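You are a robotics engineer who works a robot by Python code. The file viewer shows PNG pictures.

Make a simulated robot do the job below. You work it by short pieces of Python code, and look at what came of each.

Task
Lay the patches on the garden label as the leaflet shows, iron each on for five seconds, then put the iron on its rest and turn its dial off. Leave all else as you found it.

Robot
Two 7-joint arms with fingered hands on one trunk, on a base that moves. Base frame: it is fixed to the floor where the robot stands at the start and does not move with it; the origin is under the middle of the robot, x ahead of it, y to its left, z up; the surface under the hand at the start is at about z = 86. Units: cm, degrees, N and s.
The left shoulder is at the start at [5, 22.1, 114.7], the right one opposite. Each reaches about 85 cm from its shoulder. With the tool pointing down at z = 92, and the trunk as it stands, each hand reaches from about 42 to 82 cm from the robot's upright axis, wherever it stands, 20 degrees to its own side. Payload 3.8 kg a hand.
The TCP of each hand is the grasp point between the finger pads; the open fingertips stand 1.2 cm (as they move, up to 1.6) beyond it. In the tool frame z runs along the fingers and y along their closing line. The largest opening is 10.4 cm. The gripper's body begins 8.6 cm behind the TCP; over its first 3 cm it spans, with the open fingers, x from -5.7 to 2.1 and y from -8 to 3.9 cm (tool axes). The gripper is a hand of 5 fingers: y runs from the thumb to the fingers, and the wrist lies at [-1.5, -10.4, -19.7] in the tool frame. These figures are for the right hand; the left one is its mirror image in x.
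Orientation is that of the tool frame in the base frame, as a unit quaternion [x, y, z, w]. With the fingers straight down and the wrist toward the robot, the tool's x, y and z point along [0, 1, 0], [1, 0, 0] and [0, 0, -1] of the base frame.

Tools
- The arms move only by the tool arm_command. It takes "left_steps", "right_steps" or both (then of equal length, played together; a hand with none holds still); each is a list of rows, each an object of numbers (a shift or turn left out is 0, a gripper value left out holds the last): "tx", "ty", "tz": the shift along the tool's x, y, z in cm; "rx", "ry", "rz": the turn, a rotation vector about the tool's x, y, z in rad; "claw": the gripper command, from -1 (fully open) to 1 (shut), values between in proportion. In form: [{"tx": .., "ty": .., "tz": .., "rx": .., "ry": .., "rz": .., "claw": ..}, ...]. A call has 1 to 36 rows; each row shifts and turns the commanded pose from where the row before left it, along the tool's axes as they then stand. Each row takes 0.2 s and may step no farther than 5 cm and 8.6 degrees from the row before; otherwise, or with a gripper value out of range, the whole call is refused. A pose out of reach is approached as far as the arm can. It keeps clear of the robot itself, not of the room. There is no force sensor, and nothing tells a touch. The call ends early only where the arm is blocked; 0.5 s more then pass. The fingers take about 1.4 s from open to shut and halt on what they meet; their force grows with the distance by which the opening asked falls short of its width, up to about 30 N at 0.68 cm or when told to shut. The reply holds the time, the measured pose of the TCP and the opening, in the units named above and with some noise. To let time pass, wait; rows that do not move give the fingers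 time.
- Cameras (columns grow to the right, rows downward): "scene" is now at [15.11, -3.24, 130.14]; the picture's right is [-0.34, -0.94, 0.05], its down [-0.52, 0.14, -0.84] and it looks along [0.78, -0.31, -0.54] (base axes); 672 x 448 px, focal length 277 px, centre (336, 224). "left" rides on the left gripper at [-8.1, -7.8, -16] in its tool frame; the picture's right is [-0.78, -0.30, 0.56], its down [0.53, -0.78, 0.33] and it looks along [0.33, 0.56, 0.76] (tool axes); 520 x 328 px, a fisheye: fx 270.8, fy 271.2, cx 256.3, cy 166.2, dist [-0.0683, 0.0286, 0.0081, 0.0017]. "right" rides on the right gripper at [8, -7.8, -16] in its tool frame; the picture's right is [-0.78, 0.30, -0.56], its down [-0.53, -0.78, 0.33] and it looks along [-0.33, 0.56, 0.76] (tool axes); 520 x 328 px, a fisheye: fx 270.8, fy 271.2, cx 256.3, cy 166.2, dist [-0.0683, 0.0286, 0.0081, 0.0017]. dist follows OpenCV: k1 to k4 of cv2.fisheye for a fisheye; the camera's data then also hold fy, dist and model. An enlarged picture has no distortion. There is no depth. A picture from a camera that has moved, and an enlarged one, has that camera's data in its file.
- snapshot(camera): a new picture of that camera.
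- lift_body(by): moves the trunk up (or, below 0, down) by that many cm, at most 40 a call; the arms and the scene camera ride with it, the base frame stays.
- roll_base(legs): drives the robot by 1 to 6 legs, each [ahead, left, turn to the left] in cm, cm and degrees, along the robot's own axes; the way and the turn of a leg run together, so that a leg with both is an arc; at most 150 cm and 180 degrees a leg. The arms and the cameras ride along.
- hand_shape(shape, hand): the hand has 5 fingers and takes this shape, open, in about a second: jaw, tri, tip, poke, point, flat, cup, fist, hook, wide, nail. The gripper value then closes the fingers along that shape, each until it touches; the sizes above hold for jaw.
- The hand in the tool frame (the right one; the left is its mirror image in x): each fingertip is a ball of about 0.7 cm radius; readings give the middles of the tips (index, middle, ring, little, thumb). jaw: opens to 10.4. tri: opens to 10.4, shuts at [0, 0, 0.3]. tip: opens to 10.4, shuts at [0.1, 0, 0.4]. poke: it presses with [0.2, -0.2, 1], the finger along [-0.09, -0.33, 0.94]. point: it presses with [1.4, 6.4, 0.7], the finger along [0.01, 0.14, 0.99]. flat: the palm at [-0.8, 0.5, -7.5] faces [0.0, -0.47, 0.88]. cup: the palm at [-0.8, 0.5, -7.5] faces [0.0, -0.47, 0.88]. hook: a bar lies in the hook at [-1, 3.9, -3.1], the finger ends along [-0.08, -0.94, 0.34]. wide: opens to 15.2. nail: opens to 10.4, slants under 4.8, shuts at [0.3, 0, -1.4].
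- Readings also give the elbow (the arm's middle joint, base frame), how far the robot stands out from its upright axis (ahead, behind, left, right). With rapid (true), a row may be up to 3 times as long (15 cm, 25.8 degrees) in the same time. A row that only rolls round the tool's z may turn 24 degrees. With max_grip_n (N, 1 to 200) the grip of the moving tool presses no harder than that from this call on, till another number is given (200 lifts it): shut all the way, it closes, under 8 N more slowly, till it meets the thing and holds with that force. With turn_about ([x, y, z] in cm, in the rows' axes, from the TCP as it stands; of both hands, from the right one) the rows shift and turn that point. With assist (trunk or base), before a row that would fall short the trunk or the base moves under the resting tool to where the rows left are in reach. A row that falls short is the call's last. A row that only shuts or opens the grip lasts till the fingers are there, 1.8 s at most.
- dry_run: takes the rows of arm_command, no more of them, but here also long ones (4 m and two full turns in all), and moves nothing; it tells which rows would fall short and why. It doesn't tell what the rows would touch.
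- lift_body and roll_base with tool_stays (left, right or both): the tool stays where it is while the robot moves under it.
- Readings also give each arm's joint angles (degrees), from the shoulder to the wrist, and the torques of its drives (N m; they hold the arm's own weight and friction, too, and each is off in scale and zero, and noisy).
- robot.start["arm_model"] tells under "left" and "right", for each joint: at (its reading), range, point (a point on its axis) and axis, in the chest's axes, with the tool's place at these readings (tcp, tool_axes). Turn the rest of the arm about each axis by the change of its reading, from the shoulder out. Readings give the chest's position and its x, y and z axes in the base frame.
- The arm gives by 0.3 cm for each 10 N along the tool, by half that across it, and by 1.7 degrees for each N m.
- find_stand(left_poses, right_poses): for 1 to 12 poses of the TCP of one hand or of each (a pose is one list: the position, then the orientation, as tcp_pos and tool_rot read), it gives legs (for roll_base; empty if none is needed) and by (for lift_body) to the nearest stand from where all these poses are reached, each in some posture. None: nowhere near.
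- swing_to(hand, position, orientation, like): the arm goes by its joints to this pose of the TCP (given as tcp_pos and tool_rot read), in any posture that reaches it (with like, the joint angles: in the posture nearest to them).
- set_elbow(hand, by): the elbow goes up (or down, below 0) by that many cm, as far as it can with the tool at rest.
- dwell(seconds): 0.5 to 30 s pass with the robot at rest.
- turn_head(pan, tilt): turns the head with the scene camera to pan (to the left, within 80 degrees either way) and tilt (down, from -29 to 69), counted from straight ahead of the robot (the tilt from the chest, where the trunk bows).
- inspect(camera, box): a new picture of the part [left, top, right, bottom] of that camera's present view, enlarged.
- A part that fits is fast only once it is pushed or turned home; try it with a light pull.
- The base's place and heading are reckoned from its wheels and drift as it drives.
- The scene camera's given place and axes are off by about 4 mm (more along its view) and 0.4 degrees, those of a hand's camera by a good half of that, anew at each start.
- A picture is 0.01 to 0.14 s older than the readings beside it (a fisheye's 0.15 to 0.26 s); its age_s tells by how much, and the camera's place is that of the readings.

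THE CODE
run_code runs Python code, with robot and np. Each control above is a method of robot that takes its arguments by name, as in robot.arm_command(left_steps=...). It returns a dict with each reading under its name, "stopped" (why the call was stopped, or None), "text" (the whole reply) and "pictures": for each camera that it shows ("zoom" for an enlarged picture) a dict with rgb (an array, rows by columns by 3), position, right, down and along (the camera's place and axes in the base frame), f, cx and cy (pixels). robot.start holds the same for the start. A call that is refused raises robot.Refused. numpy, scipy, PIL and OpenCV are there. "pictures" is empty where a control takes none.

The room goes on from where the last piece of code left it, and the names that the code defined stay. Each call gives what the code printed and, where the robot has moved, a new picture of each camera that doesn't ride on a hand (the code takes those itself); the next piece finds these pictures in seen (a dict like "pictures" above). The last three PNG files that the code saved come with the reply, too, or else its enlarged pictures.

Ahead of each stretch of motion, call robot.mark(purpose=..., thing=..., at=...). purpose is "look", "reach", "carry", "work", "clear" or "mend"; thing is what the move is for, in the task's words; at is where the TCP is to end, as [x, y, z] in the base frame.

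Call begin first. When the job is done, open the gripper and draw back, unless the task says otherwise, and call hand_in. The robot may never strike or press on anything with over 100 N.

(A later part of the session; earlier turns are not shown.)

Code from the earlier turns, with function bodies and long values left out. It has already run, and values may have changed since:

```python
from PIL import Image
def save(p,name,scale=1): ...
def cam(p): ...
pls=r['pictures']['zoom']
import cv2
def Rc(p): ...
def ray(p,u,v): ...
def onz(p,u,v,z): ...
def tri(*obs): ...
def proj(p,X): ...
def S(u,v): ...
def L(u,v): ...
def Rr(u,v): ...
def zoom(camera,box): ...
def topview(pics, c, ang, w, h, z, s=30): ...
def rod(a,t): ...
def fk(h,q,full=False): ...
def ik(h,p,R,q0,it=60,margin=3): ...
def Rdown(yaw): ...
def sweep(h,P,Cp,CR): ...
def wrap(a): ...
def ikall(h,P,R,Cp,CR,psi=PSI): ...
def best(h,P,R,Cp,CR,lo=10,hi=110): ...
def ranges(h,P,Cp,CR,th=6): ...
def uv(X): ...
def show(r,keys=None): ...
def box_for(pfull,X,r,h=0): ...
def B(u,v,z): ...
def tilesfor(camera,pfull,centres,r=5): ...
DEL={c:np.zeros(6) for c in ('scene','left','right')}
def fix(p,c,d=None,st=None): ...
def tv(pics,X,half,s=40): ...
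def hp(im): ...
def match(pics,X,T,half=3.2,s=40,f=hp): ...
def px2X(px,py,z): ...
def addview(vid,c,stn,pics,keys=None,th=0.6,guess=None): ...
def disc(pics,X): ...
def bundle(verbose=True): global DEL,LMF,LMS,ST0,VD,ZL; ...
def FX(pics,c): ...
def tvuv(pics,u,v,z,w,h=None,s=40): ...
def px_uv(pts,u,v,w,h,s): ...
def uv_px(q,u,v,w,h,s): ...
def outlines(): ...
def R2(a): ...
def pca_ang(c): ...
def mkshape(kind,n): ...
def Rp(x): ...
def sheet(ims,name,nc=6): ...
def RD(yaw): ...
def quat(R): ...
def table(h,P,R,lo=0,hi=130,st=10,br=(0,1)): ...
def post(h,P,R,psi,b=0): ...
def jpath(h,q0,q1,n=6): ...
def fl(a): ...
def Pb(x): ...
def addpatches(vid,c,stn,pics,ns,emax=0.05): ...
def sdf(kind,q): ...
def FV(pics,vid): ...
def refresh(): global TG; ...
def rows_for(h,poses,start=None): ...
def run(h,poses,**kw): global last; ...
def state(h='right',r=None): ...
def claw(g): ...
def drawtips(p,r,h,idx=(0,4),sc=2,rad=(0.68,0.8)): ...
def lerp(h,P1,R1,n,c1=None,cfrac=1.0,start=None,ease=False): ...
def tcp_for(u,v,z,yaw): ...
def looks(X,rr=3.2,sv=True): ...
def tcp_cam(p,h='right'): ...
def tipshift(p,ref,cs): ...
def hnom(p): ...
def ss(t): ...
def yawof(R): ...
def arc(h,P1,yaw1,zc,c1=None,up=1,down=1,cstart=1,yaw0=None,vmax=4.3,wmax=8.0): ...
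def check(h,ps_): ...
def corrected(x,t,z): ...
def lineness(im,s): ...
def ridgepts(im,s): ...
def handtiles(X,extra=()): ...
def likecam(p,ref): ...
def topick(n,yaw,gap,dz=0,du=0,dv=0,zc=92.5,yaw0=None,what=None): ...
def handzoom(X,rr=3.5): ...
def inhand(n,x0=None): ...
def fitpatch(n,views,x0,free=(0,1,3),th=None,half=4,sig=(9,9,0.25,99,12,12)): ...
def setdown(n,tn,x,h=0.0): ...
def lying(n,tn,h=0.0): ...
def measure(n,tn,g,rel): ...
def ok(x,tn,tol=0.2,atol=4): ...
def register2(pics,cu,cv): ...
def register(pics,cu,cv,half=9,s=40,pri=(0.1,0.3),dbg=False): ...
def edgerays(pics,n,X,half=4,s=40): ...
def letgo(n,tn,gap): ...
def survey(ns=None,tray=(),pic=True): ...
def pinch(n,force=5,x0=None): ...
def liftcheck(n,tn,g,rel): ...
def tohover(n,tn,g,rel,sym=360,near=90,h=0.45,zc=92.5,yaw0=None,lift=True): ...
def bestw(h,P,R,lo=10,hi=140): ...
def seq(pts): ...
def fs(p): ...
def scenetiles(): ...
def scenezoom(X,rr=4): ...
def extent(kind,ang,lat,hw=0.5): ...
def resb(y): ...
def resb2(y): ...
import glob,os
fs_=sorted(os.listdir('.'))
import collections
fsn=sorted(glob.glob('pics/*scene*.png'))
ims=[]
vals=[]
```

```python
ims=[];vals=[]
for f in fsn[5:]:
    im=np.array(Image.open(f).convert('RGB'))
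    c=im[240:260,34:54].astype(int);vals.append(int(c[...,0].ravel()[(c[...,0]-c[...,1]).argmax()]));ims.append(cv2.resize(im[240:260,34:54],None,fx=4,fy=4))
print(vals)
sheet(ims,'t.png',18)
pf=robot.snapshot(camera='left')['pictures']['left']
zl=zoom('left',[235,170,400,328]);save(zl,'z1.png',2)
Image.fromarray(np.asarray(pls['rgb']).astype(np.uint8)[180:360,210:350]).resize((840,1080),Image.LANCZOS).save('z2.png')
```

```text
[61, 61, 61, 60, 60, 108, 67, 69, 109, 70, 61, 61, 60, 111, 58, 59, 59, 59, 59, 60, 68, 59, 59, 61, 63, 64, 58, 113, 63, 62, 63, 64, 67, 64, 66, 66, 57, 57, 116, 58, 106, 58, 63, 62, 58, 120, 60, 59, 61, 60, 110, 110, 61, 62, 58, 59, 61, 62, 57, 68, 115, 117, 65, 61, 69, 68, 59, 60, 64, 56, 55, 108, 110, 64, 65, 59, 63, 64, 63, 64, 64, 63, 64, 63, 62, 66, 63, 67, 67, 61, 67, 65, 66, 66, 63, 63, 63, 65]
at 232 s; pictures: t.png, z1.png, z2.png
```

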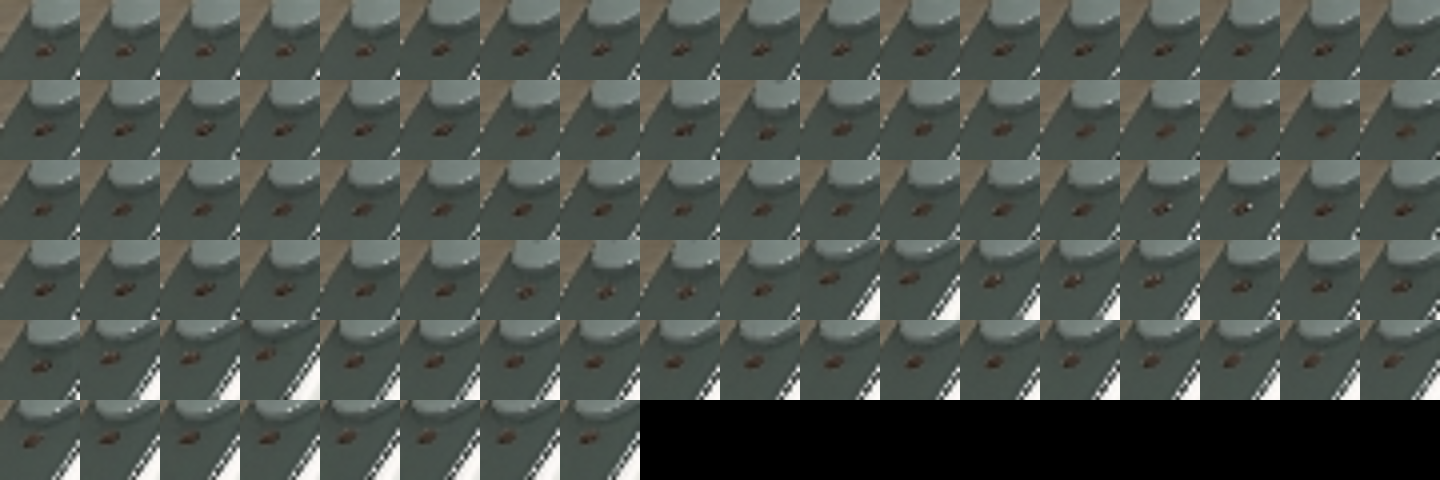

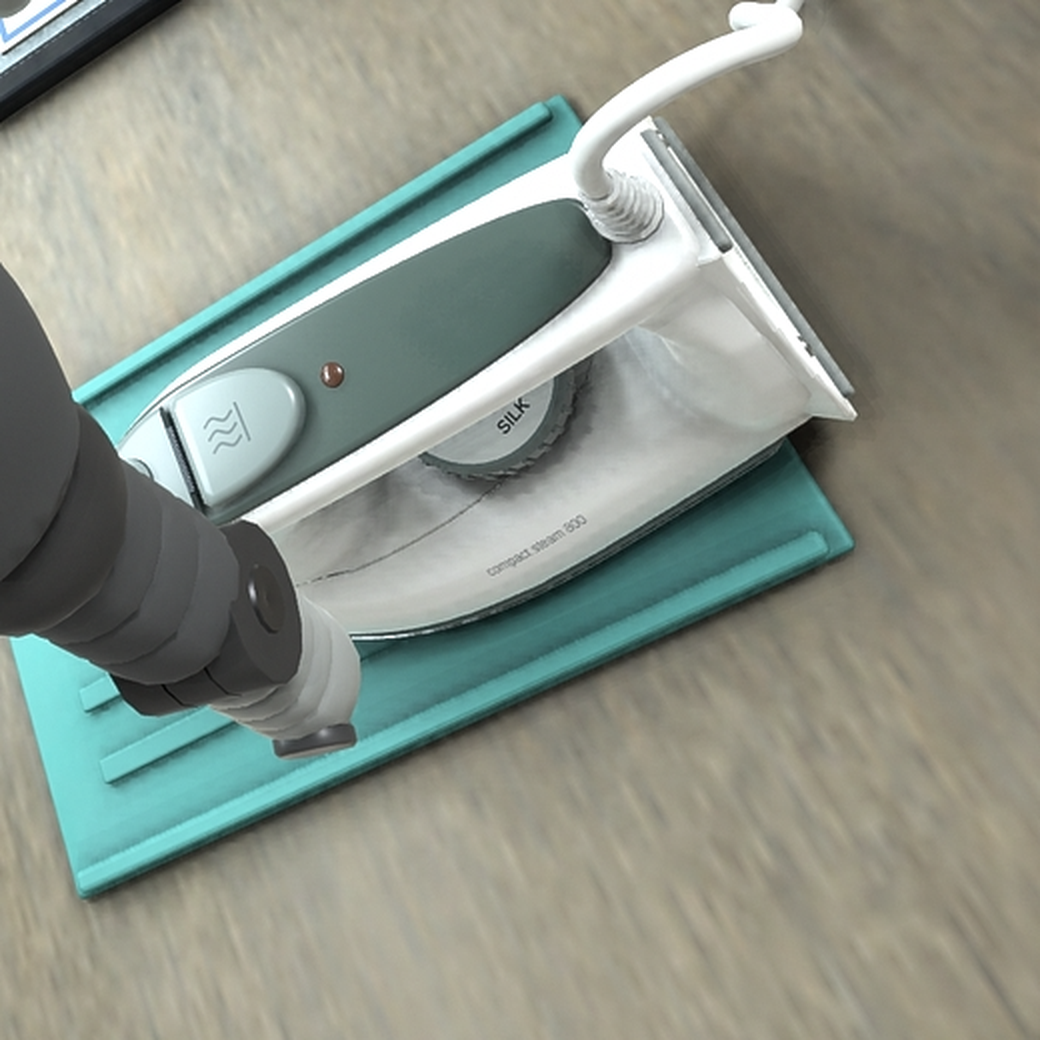

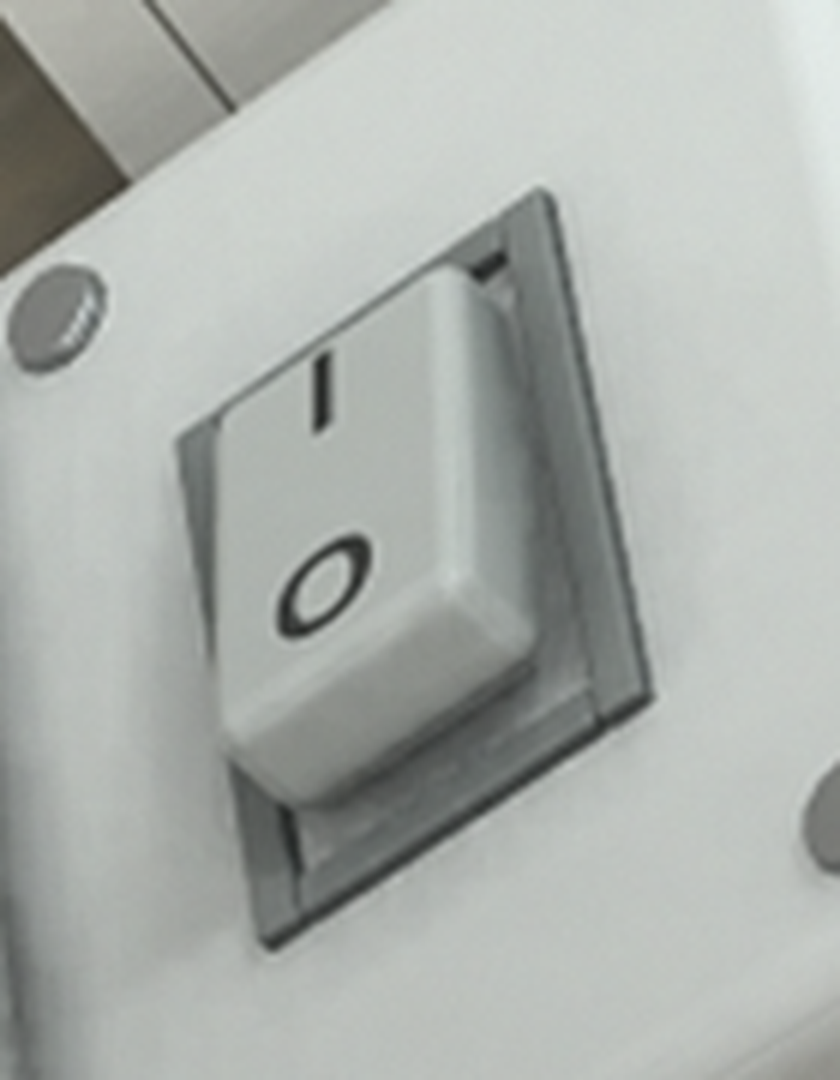

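```python
import inspect as _i
s=robot.snapshot(camera='scene'); l=robot.snapshot(camera='left')
print(s['text'])
save(s['pictures']['scene'],'s.png',2); save(l['pictures']['left'],'l.png',2)
```

```text
taken
at 232 s; pictures: s.png, l.png
```

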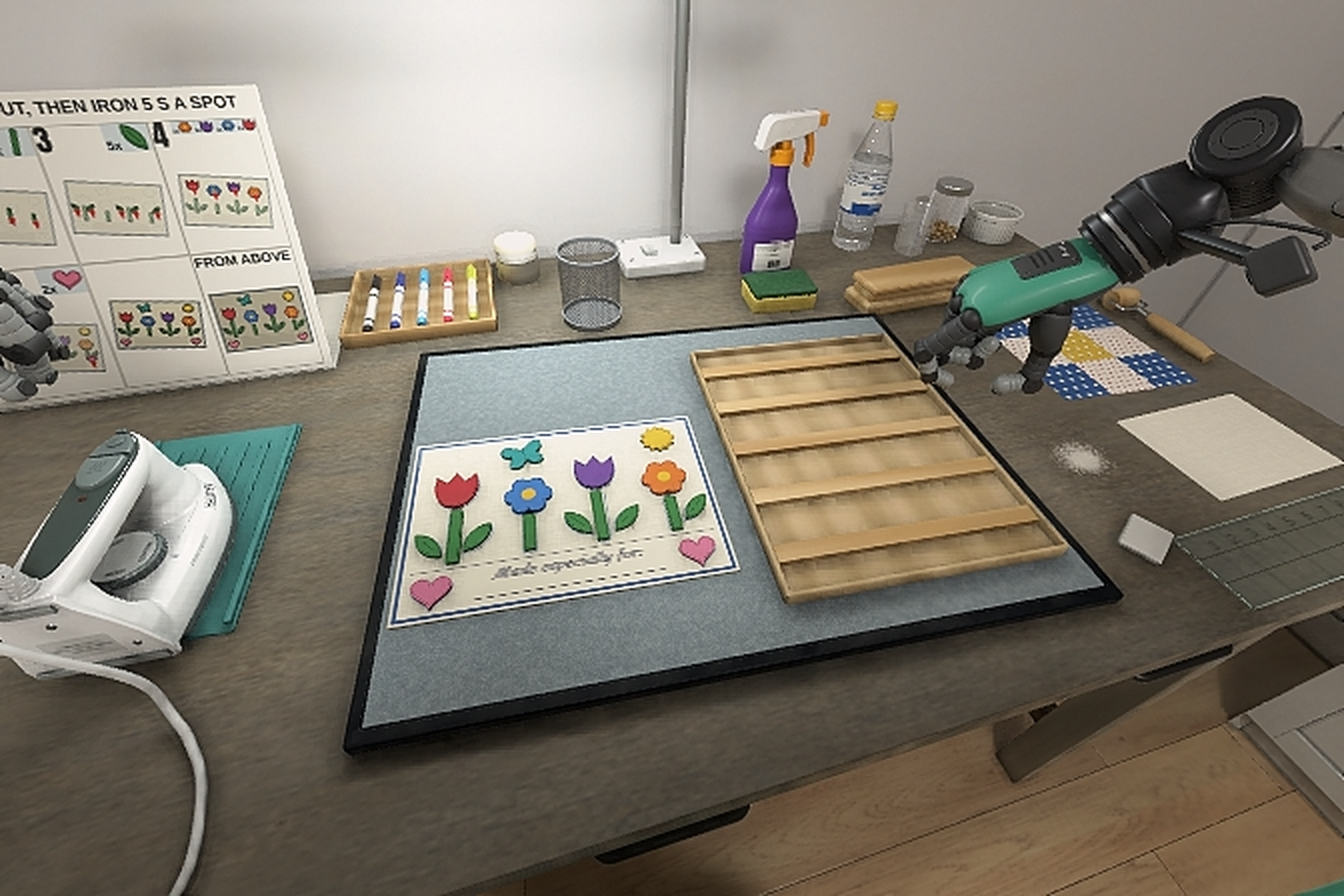

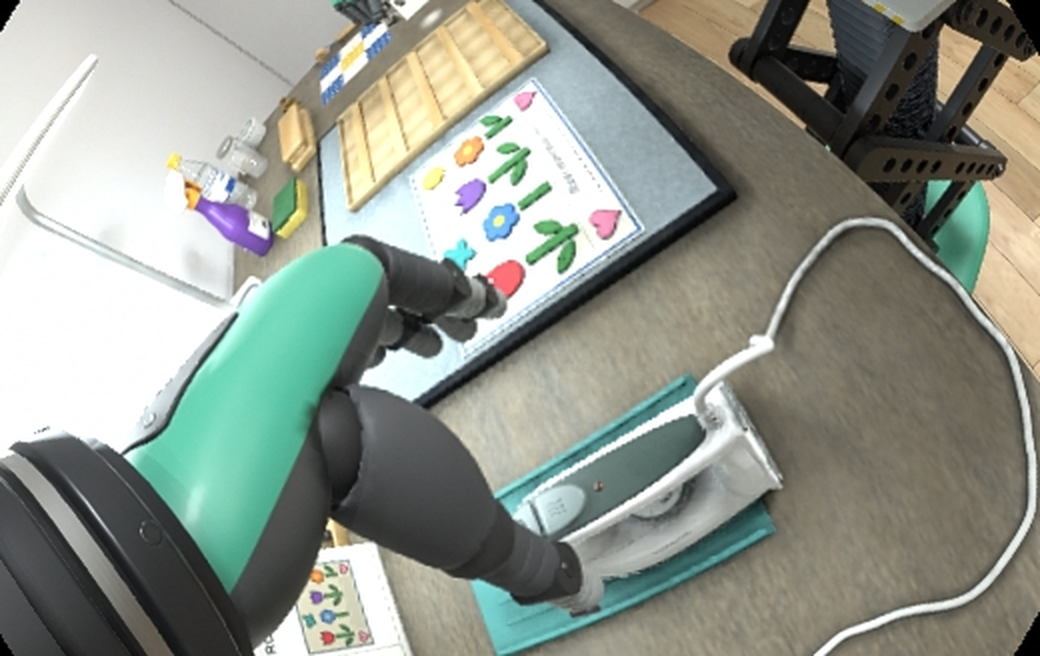

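```python
zs=zoom('scene',[0,205,160,345]); print(zs['rgb'].shape); save(zs,'z1.png',1.8)
zl2=zoom('left',[240,160,410,300]); print(zl2['rgb'].shape); save(zl2,'z2.png',1.8)
zd=zoom('scene',[35,255,105,305]); save(zd,'z3.png',1.5)
print(DEL.keys(), VD.keys())
```

```text
(448, 672, 3)
(520, 520, 3)
dict_keys(['scene', 'left', 'right']) dict_keys(['S1', 'S0', 'L1', 'R1', 'R2'])
at 232 s; pictures: z1.png, z2.png, z3.png
```

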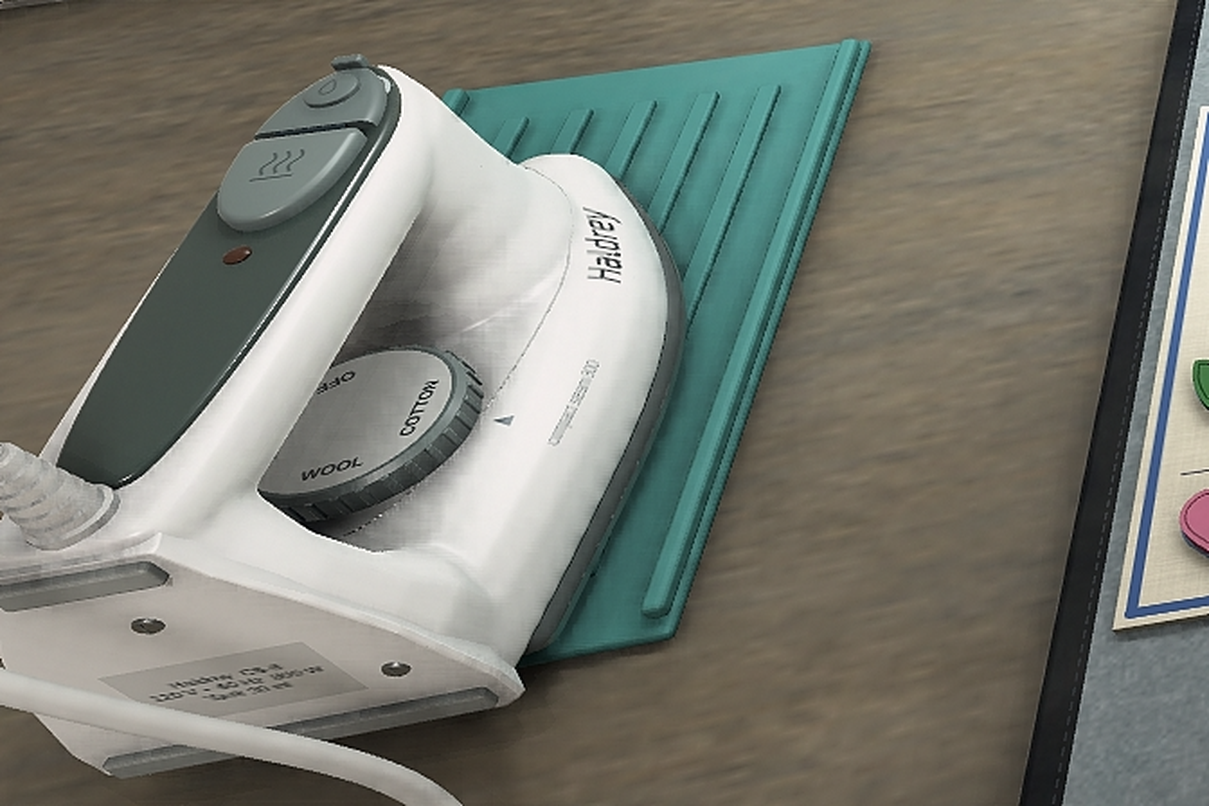

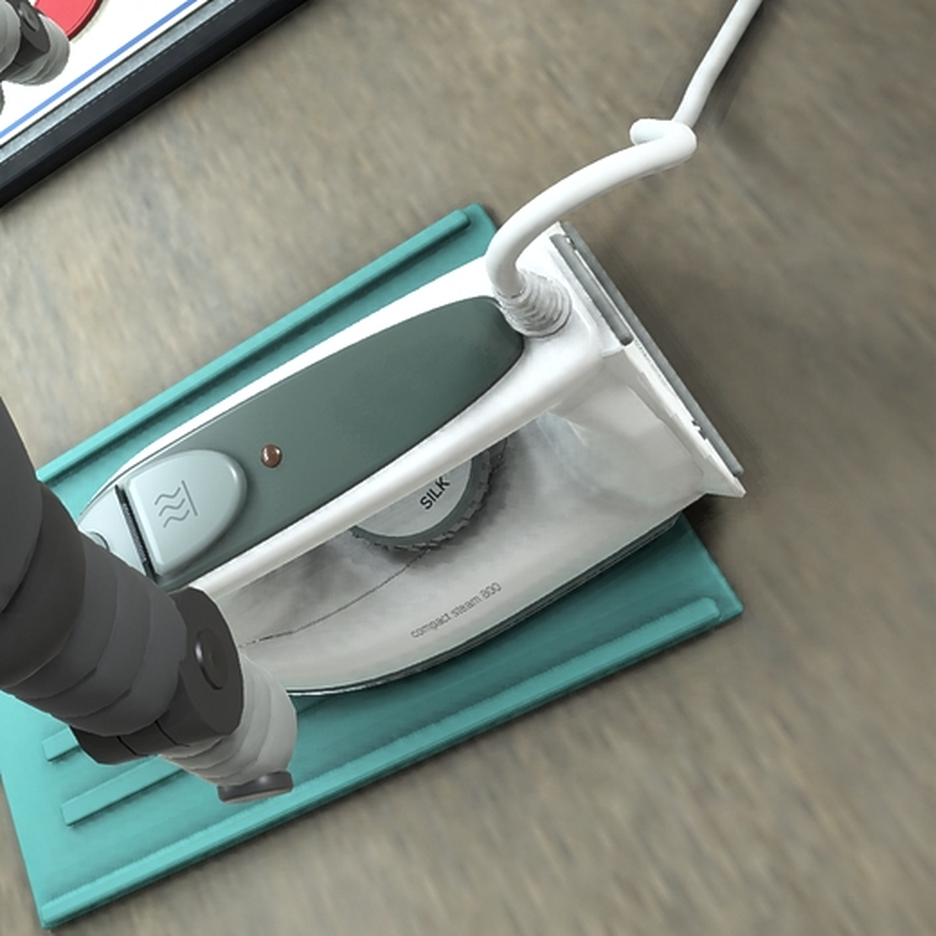

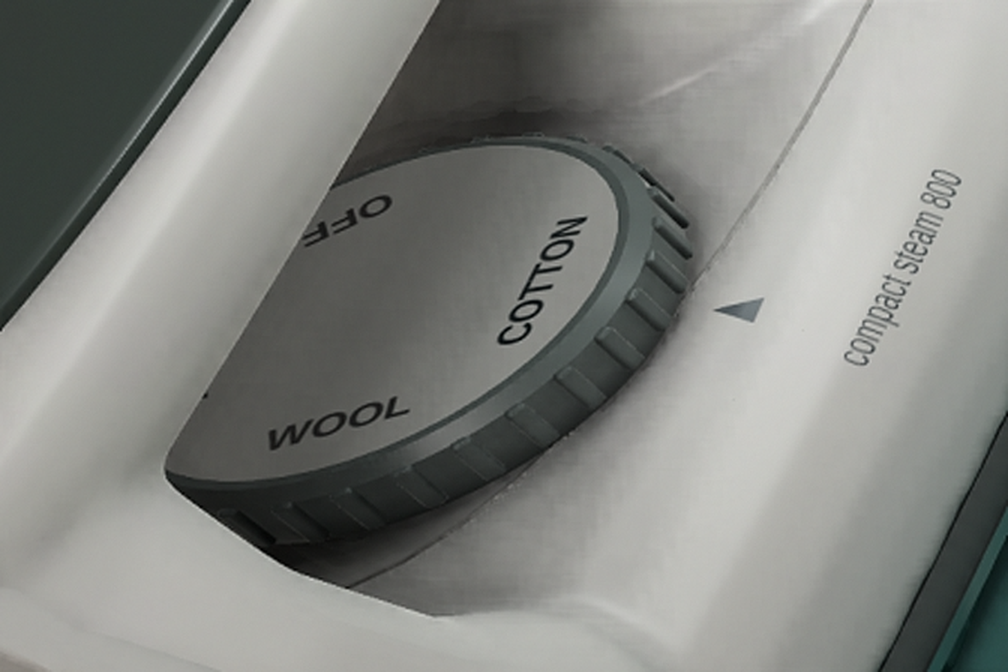

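```python
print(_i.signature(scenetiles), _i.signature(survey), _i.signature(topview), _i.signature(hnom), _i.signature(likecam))
print(DEL, VD)
zlab=zoom('left',[195,30,335,170])
pl=fix(zlab,'left')
pics,info=scenetiles(); print(info)
def tvimg(pics,u,v,z,w,h,s):
    r=tvuv(pics,u,v,z,w,h,s); return r
a=tvimg([pl],63,-31,88.43,30,22,28); b=tvimg(pics,63,-31,88.43,30,22,28)
print(type(a), getattr(a,'shape',None))
a=np.asarray(a);b=np.asarray(b)
Image.fromarray(np.vstack([a,((a.astype(float)+b)/2).astype(np.uint8)])).save('z1.png')
print(pics[0]['position'],fs(zs)['position'])
pr_=robot.snapshot(camera='right')['pictures']['right']; save(pr_,'z2.png',2)
```

```text
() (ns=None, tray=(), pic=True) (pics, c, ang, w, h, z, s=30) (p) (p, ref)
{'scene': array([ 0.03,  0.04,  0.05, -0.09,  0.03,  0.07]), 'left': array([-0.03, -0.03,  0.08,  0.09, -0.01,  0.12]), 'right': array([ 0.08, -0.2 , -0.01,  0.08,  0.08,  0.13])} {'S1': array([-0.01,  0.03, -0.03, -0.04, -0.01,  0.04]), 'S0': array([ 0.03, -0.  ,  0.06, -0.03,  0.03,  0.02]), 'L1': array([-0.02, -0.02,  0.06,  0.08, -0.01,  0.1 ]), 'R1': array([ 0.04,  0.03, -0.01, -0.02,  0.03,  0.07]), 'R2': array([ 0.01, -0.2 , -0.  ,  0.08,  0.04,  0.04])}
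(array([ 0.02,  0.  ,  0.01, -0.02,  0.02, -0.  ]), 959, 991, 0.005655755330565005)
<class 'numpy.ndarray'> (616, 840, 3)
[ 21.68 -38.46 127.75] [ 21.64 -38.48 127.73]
at 232 s; pictures: z1.png, z2.png
```

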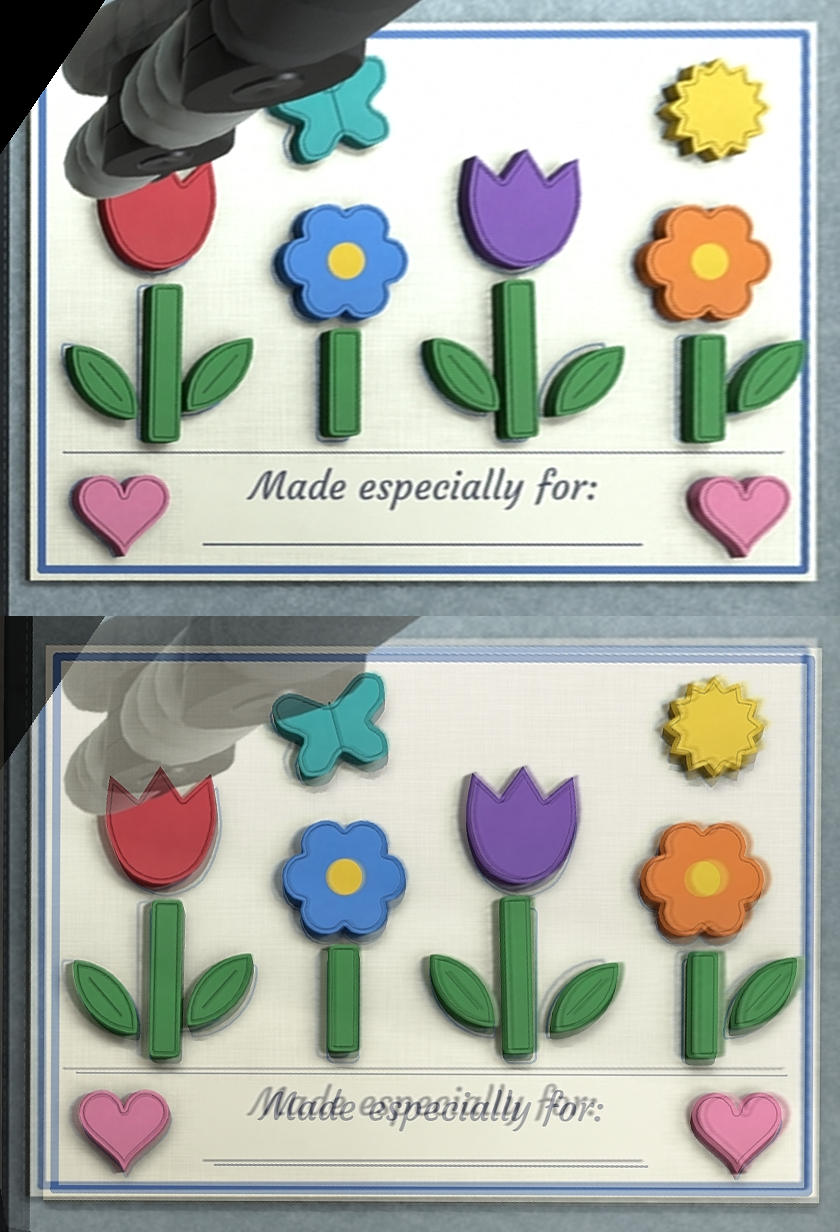

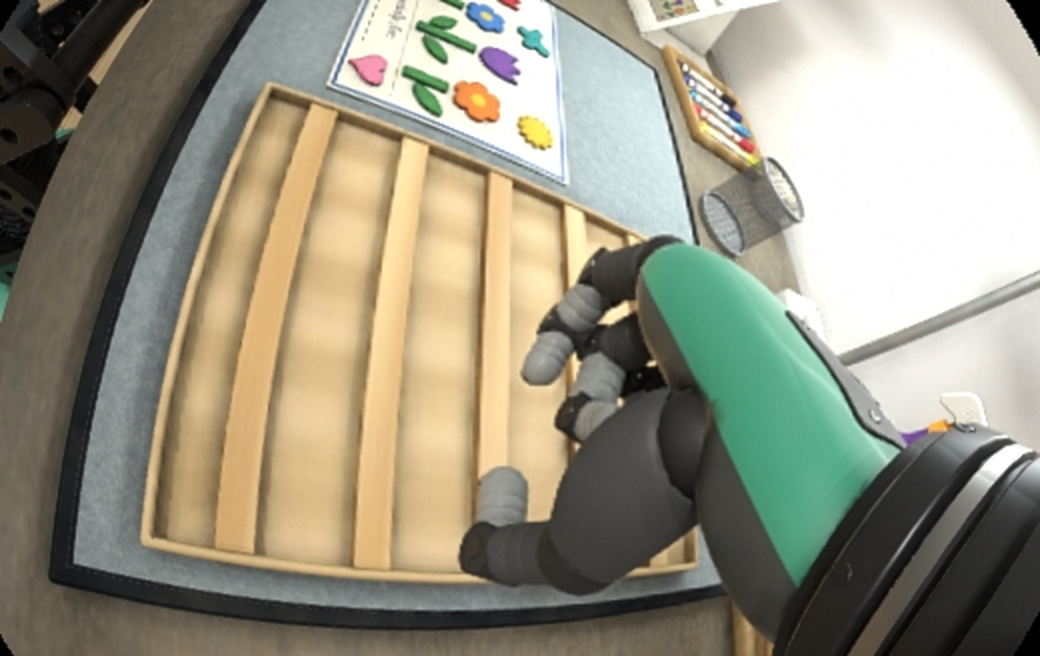

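```python
from scipy.optimize import least_squares
def regcam(p,refpics,pts,z=ZL,win=2.4,verbose=True):
    """refine camera p so that label print matches refpics; pts = (u,v) windows"""
    X=[];obs=[]
    for (u,v) in pts:
        s=40
        A=cv2.cvtColor(np.asarray(tvuv([p],u,v,z,win+1.2,win+1.2,s)),cv2.COLOR_RGB2GRAY).astype(np.float32)
        Bm=cv2.cvtColor(np.asarray(tvuv(refpics,u,v,z,win,win,s)),cv2.COLOR_RGB2GRAY).astype(np.float32)
        m=cv2.matchTemplate(A,Bm,cv2.TM_CCOEFF_NORMED);_,mx,_,loc=cv2.minMaxLoc(m)
        dx=(loc[0]-(m.shape[1]-1)/2)/s;dy=(loc[1]-(m.shape[0]-1)/2)/s
        if verbose: print((u,v),round(mx,2),-dy,-dx)
        if mx>0.6:
            X.append(B(u,v,z));obs.append(proj(p,B(u-dy,v-dx,z))[0])
    X=np.array(X);obs=np.array(obs)
    def res(d):
        q=fix(p,'left',d);e=np.array([onz(q,o[0],o[1],z)[:2]-x[:2] for o,x in zip(obs,X)]).ravel()
        return np.r_[e/0.04,d[:3]/0.15,d[3:]/0.25]
    r=least_squares(res,np.zeros(6));print(r.x,np.abs(r.fun[:-6]).max()*0.04)
    return fix(p,'left',r.x),r.x
pl2,dl=regcam(pl,pics,[(53.7,-17.8),(53.6,-44.9),(72.9,-45),(56.6,-26.5),(56.5,-31),(56.5,-36)],win=1.8)
def aslike(p,ref):
    # camera p (zoom) of the same stand as ref: take ref's correction
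    return p
Dl=np.array(pl2['position']); Rcorr=Rc(pl2)@Rc(zlab).T
def lfix(p):
    q=dict(p);R=Rcorr@Rc(p);q.update(position=Dl,right=R[:,0],down=R[:,1],along=R[:,2]);return q
print(zlab['position'],zl2['position'],Dl)
S=fs(zs);L=lfix(zl2)
def T2(a,b,n=''):
    x,e=tri((S,a[0]/1.8,a[1]/1.8),(L,b[0]/1.8,b[1]/1.8));print(n,uv(x),e);return x
T2((237,256),(271,455),'lamp');T2((271,179),(189,499),'steam line');T2((675,637),(477,204),'rest NR');T2((655,607),(464,215),'rail NR')
T2((165,573),(556,238),'upfoot R');T2((495,692),(570,228),'lowfoot R');T2((108,762),(742,472),'lowfoot L');T2((522,690),(563,222),'heel R')
```

```text
(53.7, -17.8) 0.86 -0.05 0.1
(53.6, -44.9) 0.93 0.05 -0.275
(72.9, -45) 0.91 0.175 -0.2
(56.6, -26.5) 0.93 -0.0 -0.0
(56.5, -31) 0.93 -0.0 -0.05
(56.5, -36) 0.93 0.025 -0.125
[-0.15 -0.21  0.23 -0.15  0.16  0.2 ] 0.043031083261794834
[ 52.91  -1.17 124.13] [ 52.91  -1.17 124.13] [ 52.94  -1.6  124.07]
lamp [62.64  1.54 96.5 ] [0.01 0.01]
steam line [65.    1.66 96.84] [0.01 0.01]
rest NR [56.34 -5.38 86.48] [0.01 0.01]
rail NR [56.85 -5.03 87.19] [0.07 0.07]
upfoot R [54.21 -0.2  95.27] [0.05 0.05]
lowfoot R [54.3  -2.67 88.22] [0.15 0.15]
lowfoot L [53.96  5.22 88.56] [0.12 0.12]
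heel R [54.42 -3.05 87.91] [0.17 0.17]
at 232 s; pictures: none, as the robot has not moved
```

```python
from PIL import ImageDraw
def gridtv(pics,u,v,z,w,h,s=50,step=1):
    im=Image.fromarray(np.asarray(tvuv(pics,u,v,z,w,h,s)));d=ImageDraw.Draw(im,'RGBA')
    W,H=im.size
    for vv in np.arange(np.ceil(v-w/2),v+w/2,step):
        x=W/2-(vv-v)*s;d.line([(x,0),(x,H)],fill=(255,0,0,50));d.text((x+2,2),'%g'%vv,fill=(255,0,0,255))
    for uu in np.arange(np.ceil(u-h/2),u+h/2,step):
        y=H/2-(uu-u)*s;d.line([(0,y),(W,y)],fill=(255,0,0,50));d.text((2,y+2),'%g'%uu,fill=(255,0,0,255))
    return np.asarray(im)
Image.fromarray(np.hstack([gridtv([S],62,1.5,96.4,12,22,45),gridtv([L],62,1.5,96.4,12,22,45)])).save('z1.png')
Image.fromarray(np.hstack([gridtv([S],64,1.5,87.4,16,26,38),gridtv([L],64,1.5,87.4,16,26,38)])).save('z2.png')
Image.fromarray(np.hstack([gridtv([fs(zd)],60,1.5,92,9,9,70),gridtv([L],60,1.5,92,9,9,70)])).save('z3.png')
```

```text
at 232 s; pictures: z1.png, z2.png, z3.png
```

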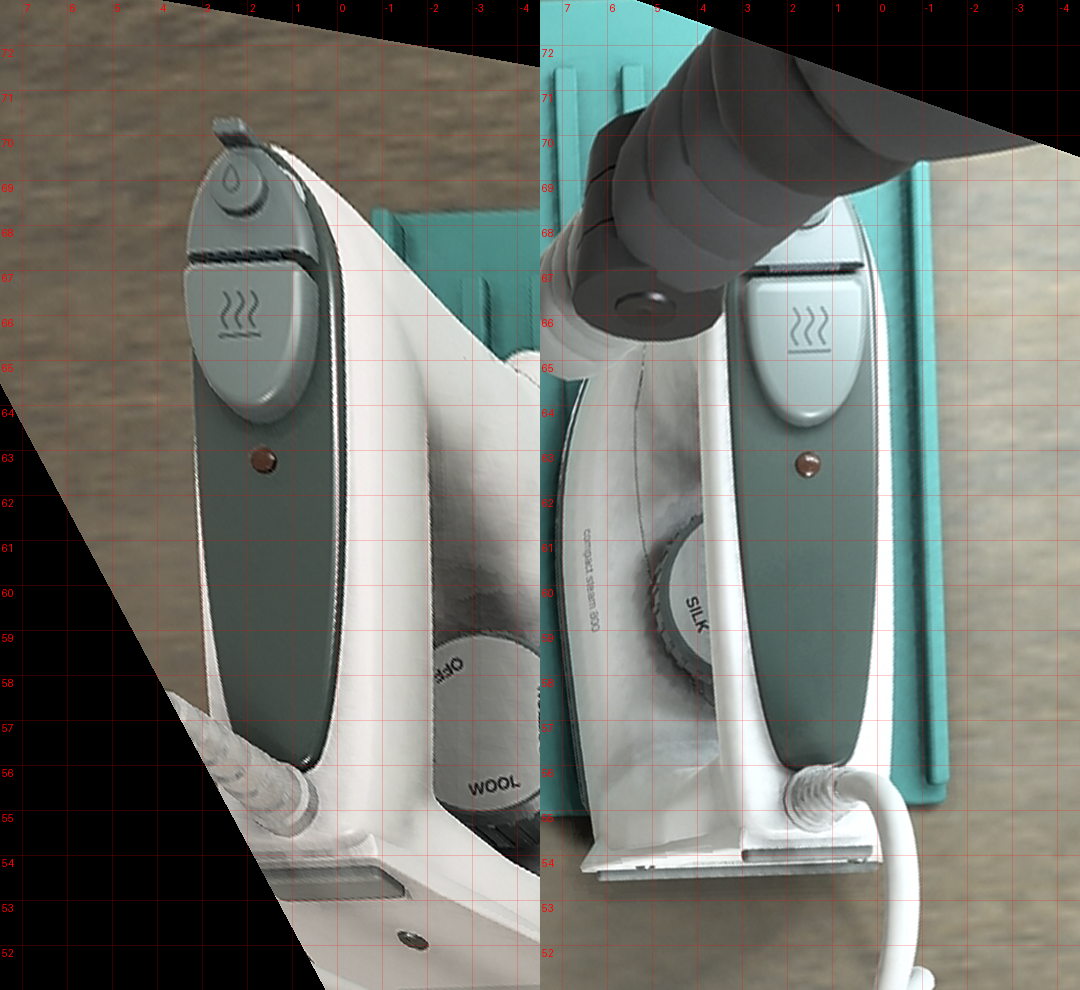

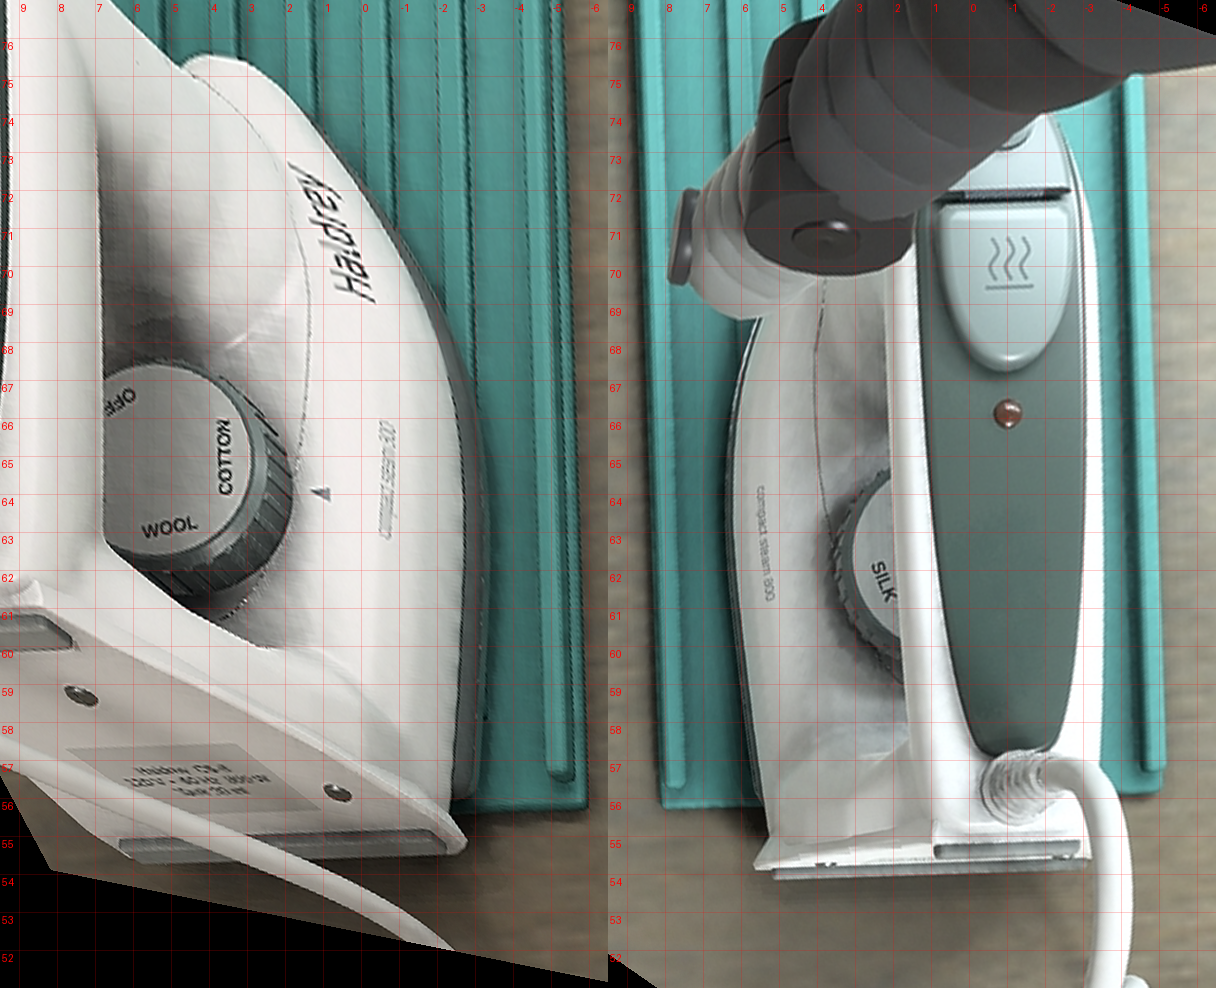

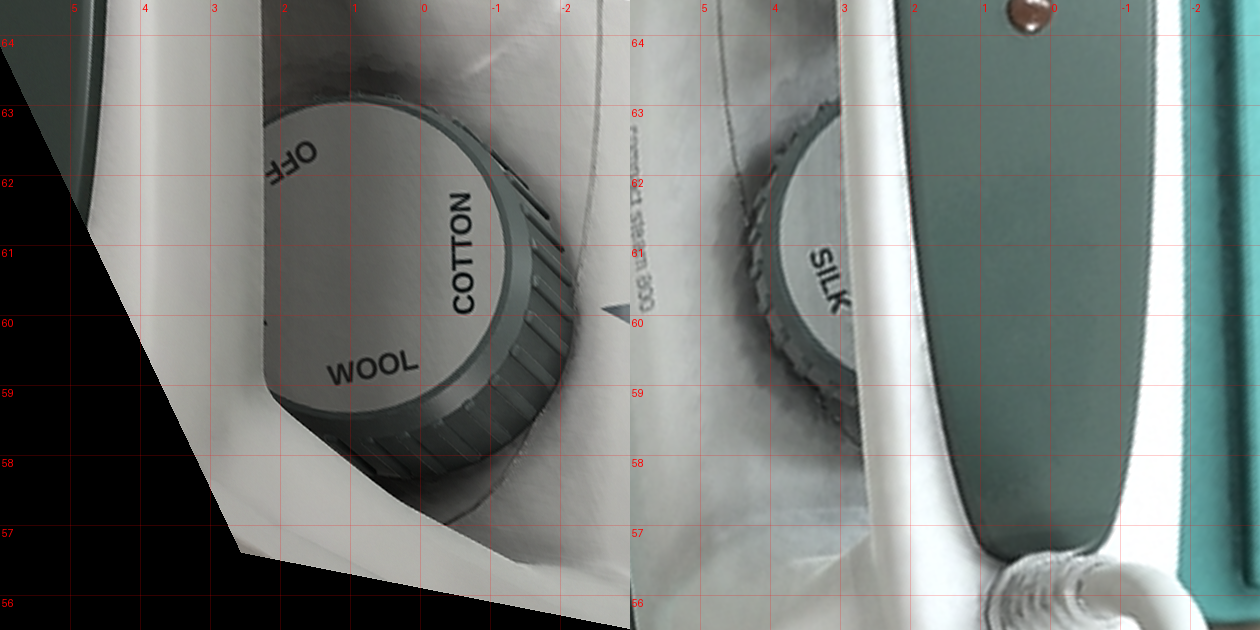

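```python
names=[k for k,v in globals().items() if isinstance(v,dict) and 'rgb' in v and 'position' in v]
for k in names: print(k,globals()[k]['rgb'].shape,np.round(uv(np.array(globals()[k]['position'])),1),round(globals()[k]['f']),end=' | ')
ims=[cv2.resize(np.asarray(globals()[k]['rgb']).astype(np.uint8),None,fx=440/globals()[k]['rgb'].shape[0],fy=440/globals()[k]['rgb'].shape[0]) for k in ['pli','pri','psi','pi1','pi2','pi3']]
ims=[np.pad(i,((0,0),(0,700-i.shape[1]),(0,0))) for i in ims]
sheet(ims,'z1.png',2)
save(robot.start['pictures']['left'],'z2.png',2)
```

```text
z1 (448, 672, 3) [ 15.5  -0.  130.1] 1032 | z2 (448, 672, 3) [ 15.5  -0.  130.1] 885 | z3 (448, 672, 3) [ 15.5  -0.  130.1] 1093 | p (520, 520, 3) [ 42.8 -68.3 104. ] 1116 | pl (520, 520, 3) [ 52.    9.8 124.1] 872 | pr (328, 520, 3) [ 37.8  -8.5 127.3] 271 | ps (448, 672, 3) [ 15.5  -0.  130.1] 277 | pli (520, 520, 3) [ 45.4   9.2 123.4] 576 | pri (520, 520, 3) [ 37.8  -8.5 127.3] 910 | pls (520, 520, 3) [ 45.4   9.2 123.4] 1443 | psi (448, 672, 3) [ 15.5  -0.  130.1] 1239 | S (448, 672, 3) [ 29.2 -33.1 127.7] 885 | L (520, 520, 3) [ 52.1   9.4 124.1] 646 | pa (520, 520, 3) [ 37.8  -8.5 127.3] 244 | pb (448, 672, 3) [ 15.5  -0.  130.1] 683 | pc (520, 520, 3) [ 45.4   9.2 123.4] 271 | pd_ (448, 672, 3) [ 15.5  -0.  130.1] 2136 | pe (520, 520, 3) [ 37.8  -8.5 127.3] 270 | ps1 (448, 672, 3) [ 29.  -33.2 128.4] 277 | pl1 (328, 520, 3) [ 60.5 -32.  123.4] 271 | pr1 (328, 520, 3) [ 49.4 -47.5 127.4] 271 | pi1 (448, 672, 3) [ 29.  -33.2 128.4] 885 | pi2 (448, 672, 3) [ 29.  -33.2 128.4] 1652 | pi3 (520, 520, 3) [ 60.5 -32.  123.4] 1134 | pr2 (328, 520, 3) [ 45.8 -77.4 113.7] 271 | ps2 (448, 672, 3) [ 29.  -33.1 128.3] 277 | S1OLD (448, 672, 3) [ 28.9 -33.3 128.3] 1652 | pr3 (328, 520, 3) [ 45.5 -77.4 108.7]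 271 | ps3 (448, 672, 3) [ 29.  -33.1 128.3] 277 | za (520, 520, 3) [ 60.5 -21.9 103.4] 818 | zb (448, 672, 3) [ 29.2 -33.1 127.9] 2909 | zs (448, 672, 3) [ 29.2 -33.1 127.8] 885 | za2 (520, 520, 3) [ 42.8 -68.3 104. ] 1064 | zb2 (448, 672, 3) [ 29.  -33.1 128.3] 2895 | b2 (448, 672, 3) [ 29.  -33.2 128.3] 2895 | za3 (520, 520, 3) [ 42.8 -68.3 104. ] 1068 | zb3 (448, 672, 3) [ 29.  -33.1 128.3] 2888 | za4 (520, 520, 3) [ 42.8 -68.4 106.4] 1070 | zb4 (448, 672, 3) [ 29.  -33.1 128.3] 2848 | SC (448, 672, 3) [ 28.9 -33.2 128.3] 1652 | hz (520, 520, 3) [ 65.2 -71.3 106.3] 1041 | pf (328, 520, 3) [ 52.    9.9 124.1] 271 | zl (520, 520, 3) [ 52.    9.9 124.1] 643 | zl2 (520, 520, 3) [ 52.    9.9 124.1] 646 | zd (448, 672, 3) [ 29.2 -33.1 127.8] 2478 | zlab (520, 520, 3) [ 52.    9.9 124.1] 872 | pr_ (328, 520, 3) [ 51.3 -72.4 112.6] 271 | pl2 (520, 520, 3) [ 52.1   9.4 124.1] 872 |
at 232 s; pictures: z1.png, z2.png
```

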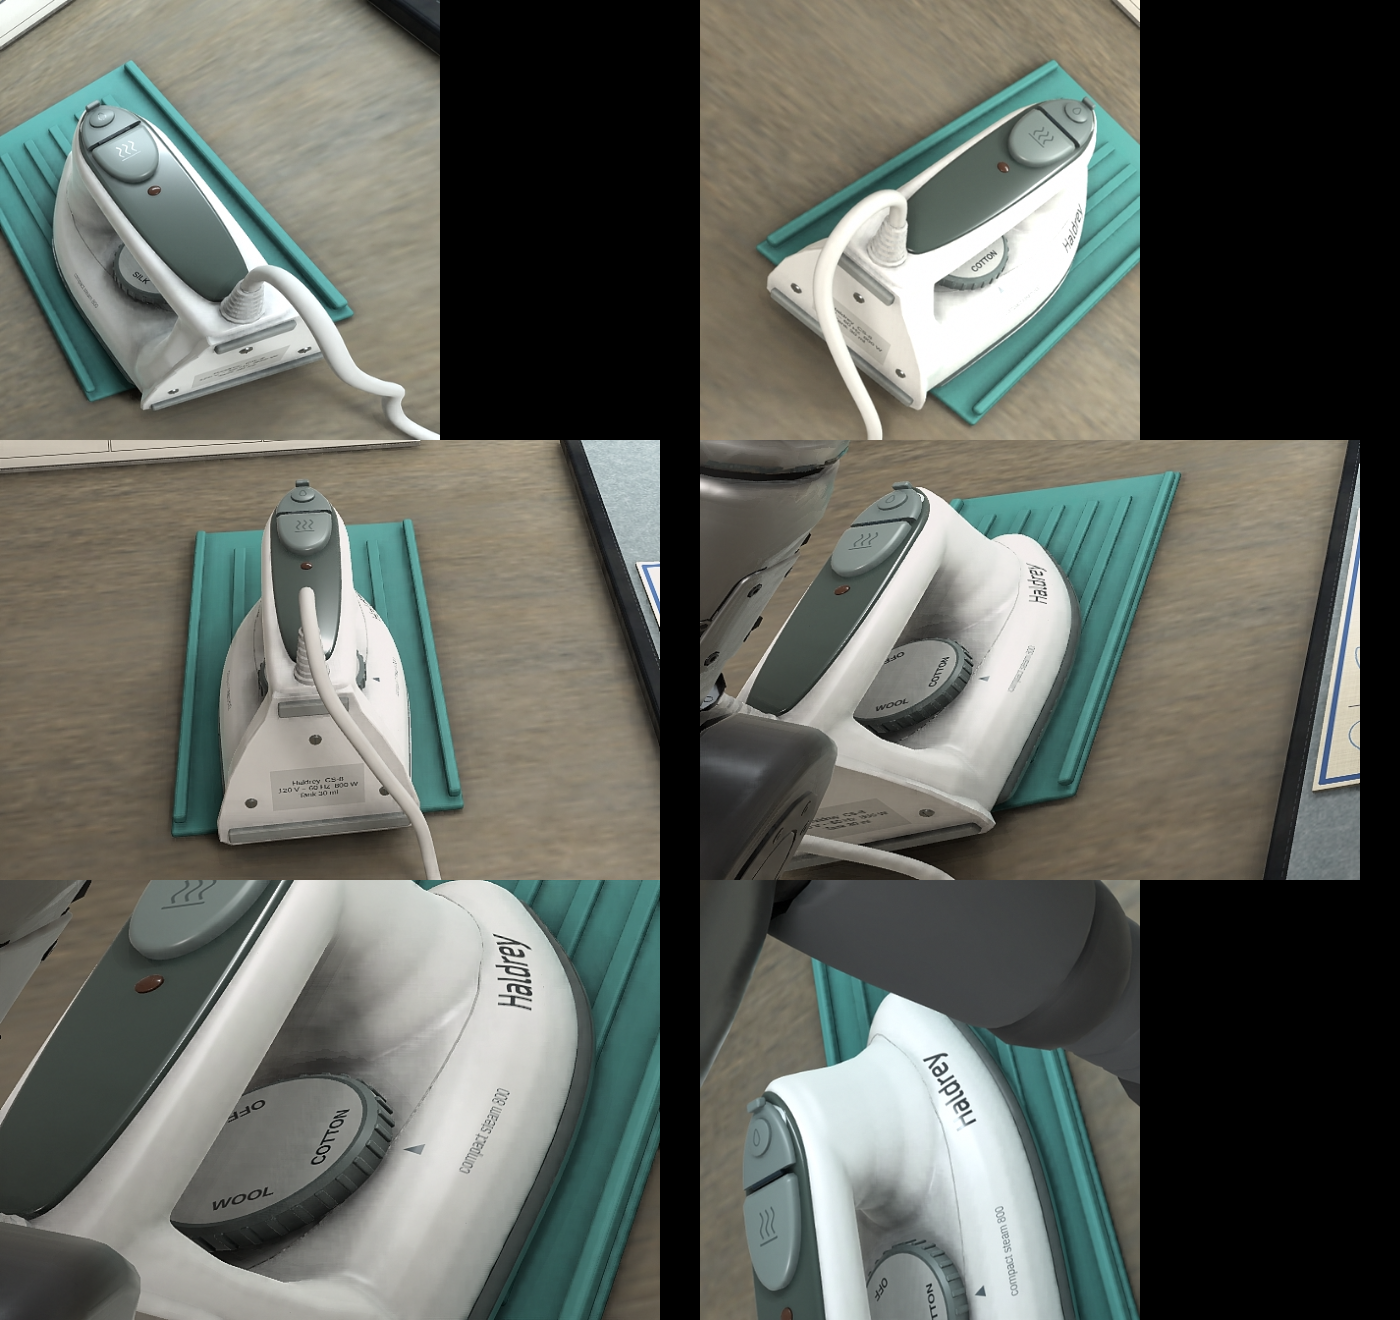

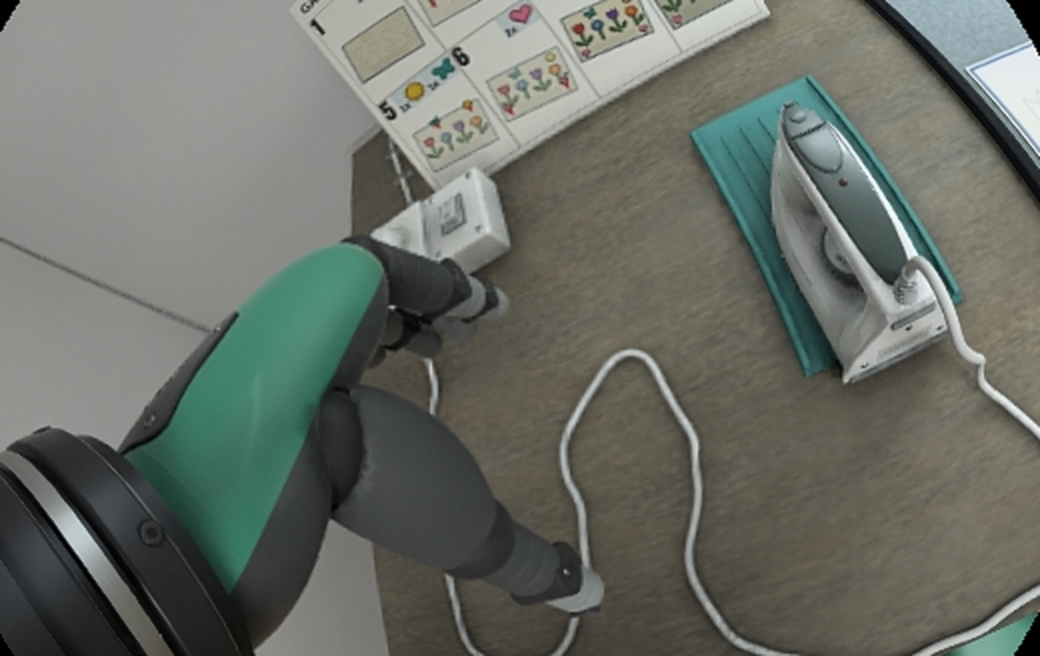

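```python
ims=[cv2.resize(np.asarray(globals()[k]['rgb']).astype(np.uint8),None,fx=520/globals()[k]['rgb'].shape[0],fy=520/globals()[k]['rgb'].shape[0]) for k in ['pls','pb','pd_','pc','pa','pe']]
ims=[np.pad(i,((0,0),(0,780-i.shape[1]),(0,0))) for i in ims]
sheet(ims,'z1.png',2)
save(robot.start['pictures']['scene'],'z2.png',2)
```

```text
at 232 s; pictures: z1.png, z2.png
```

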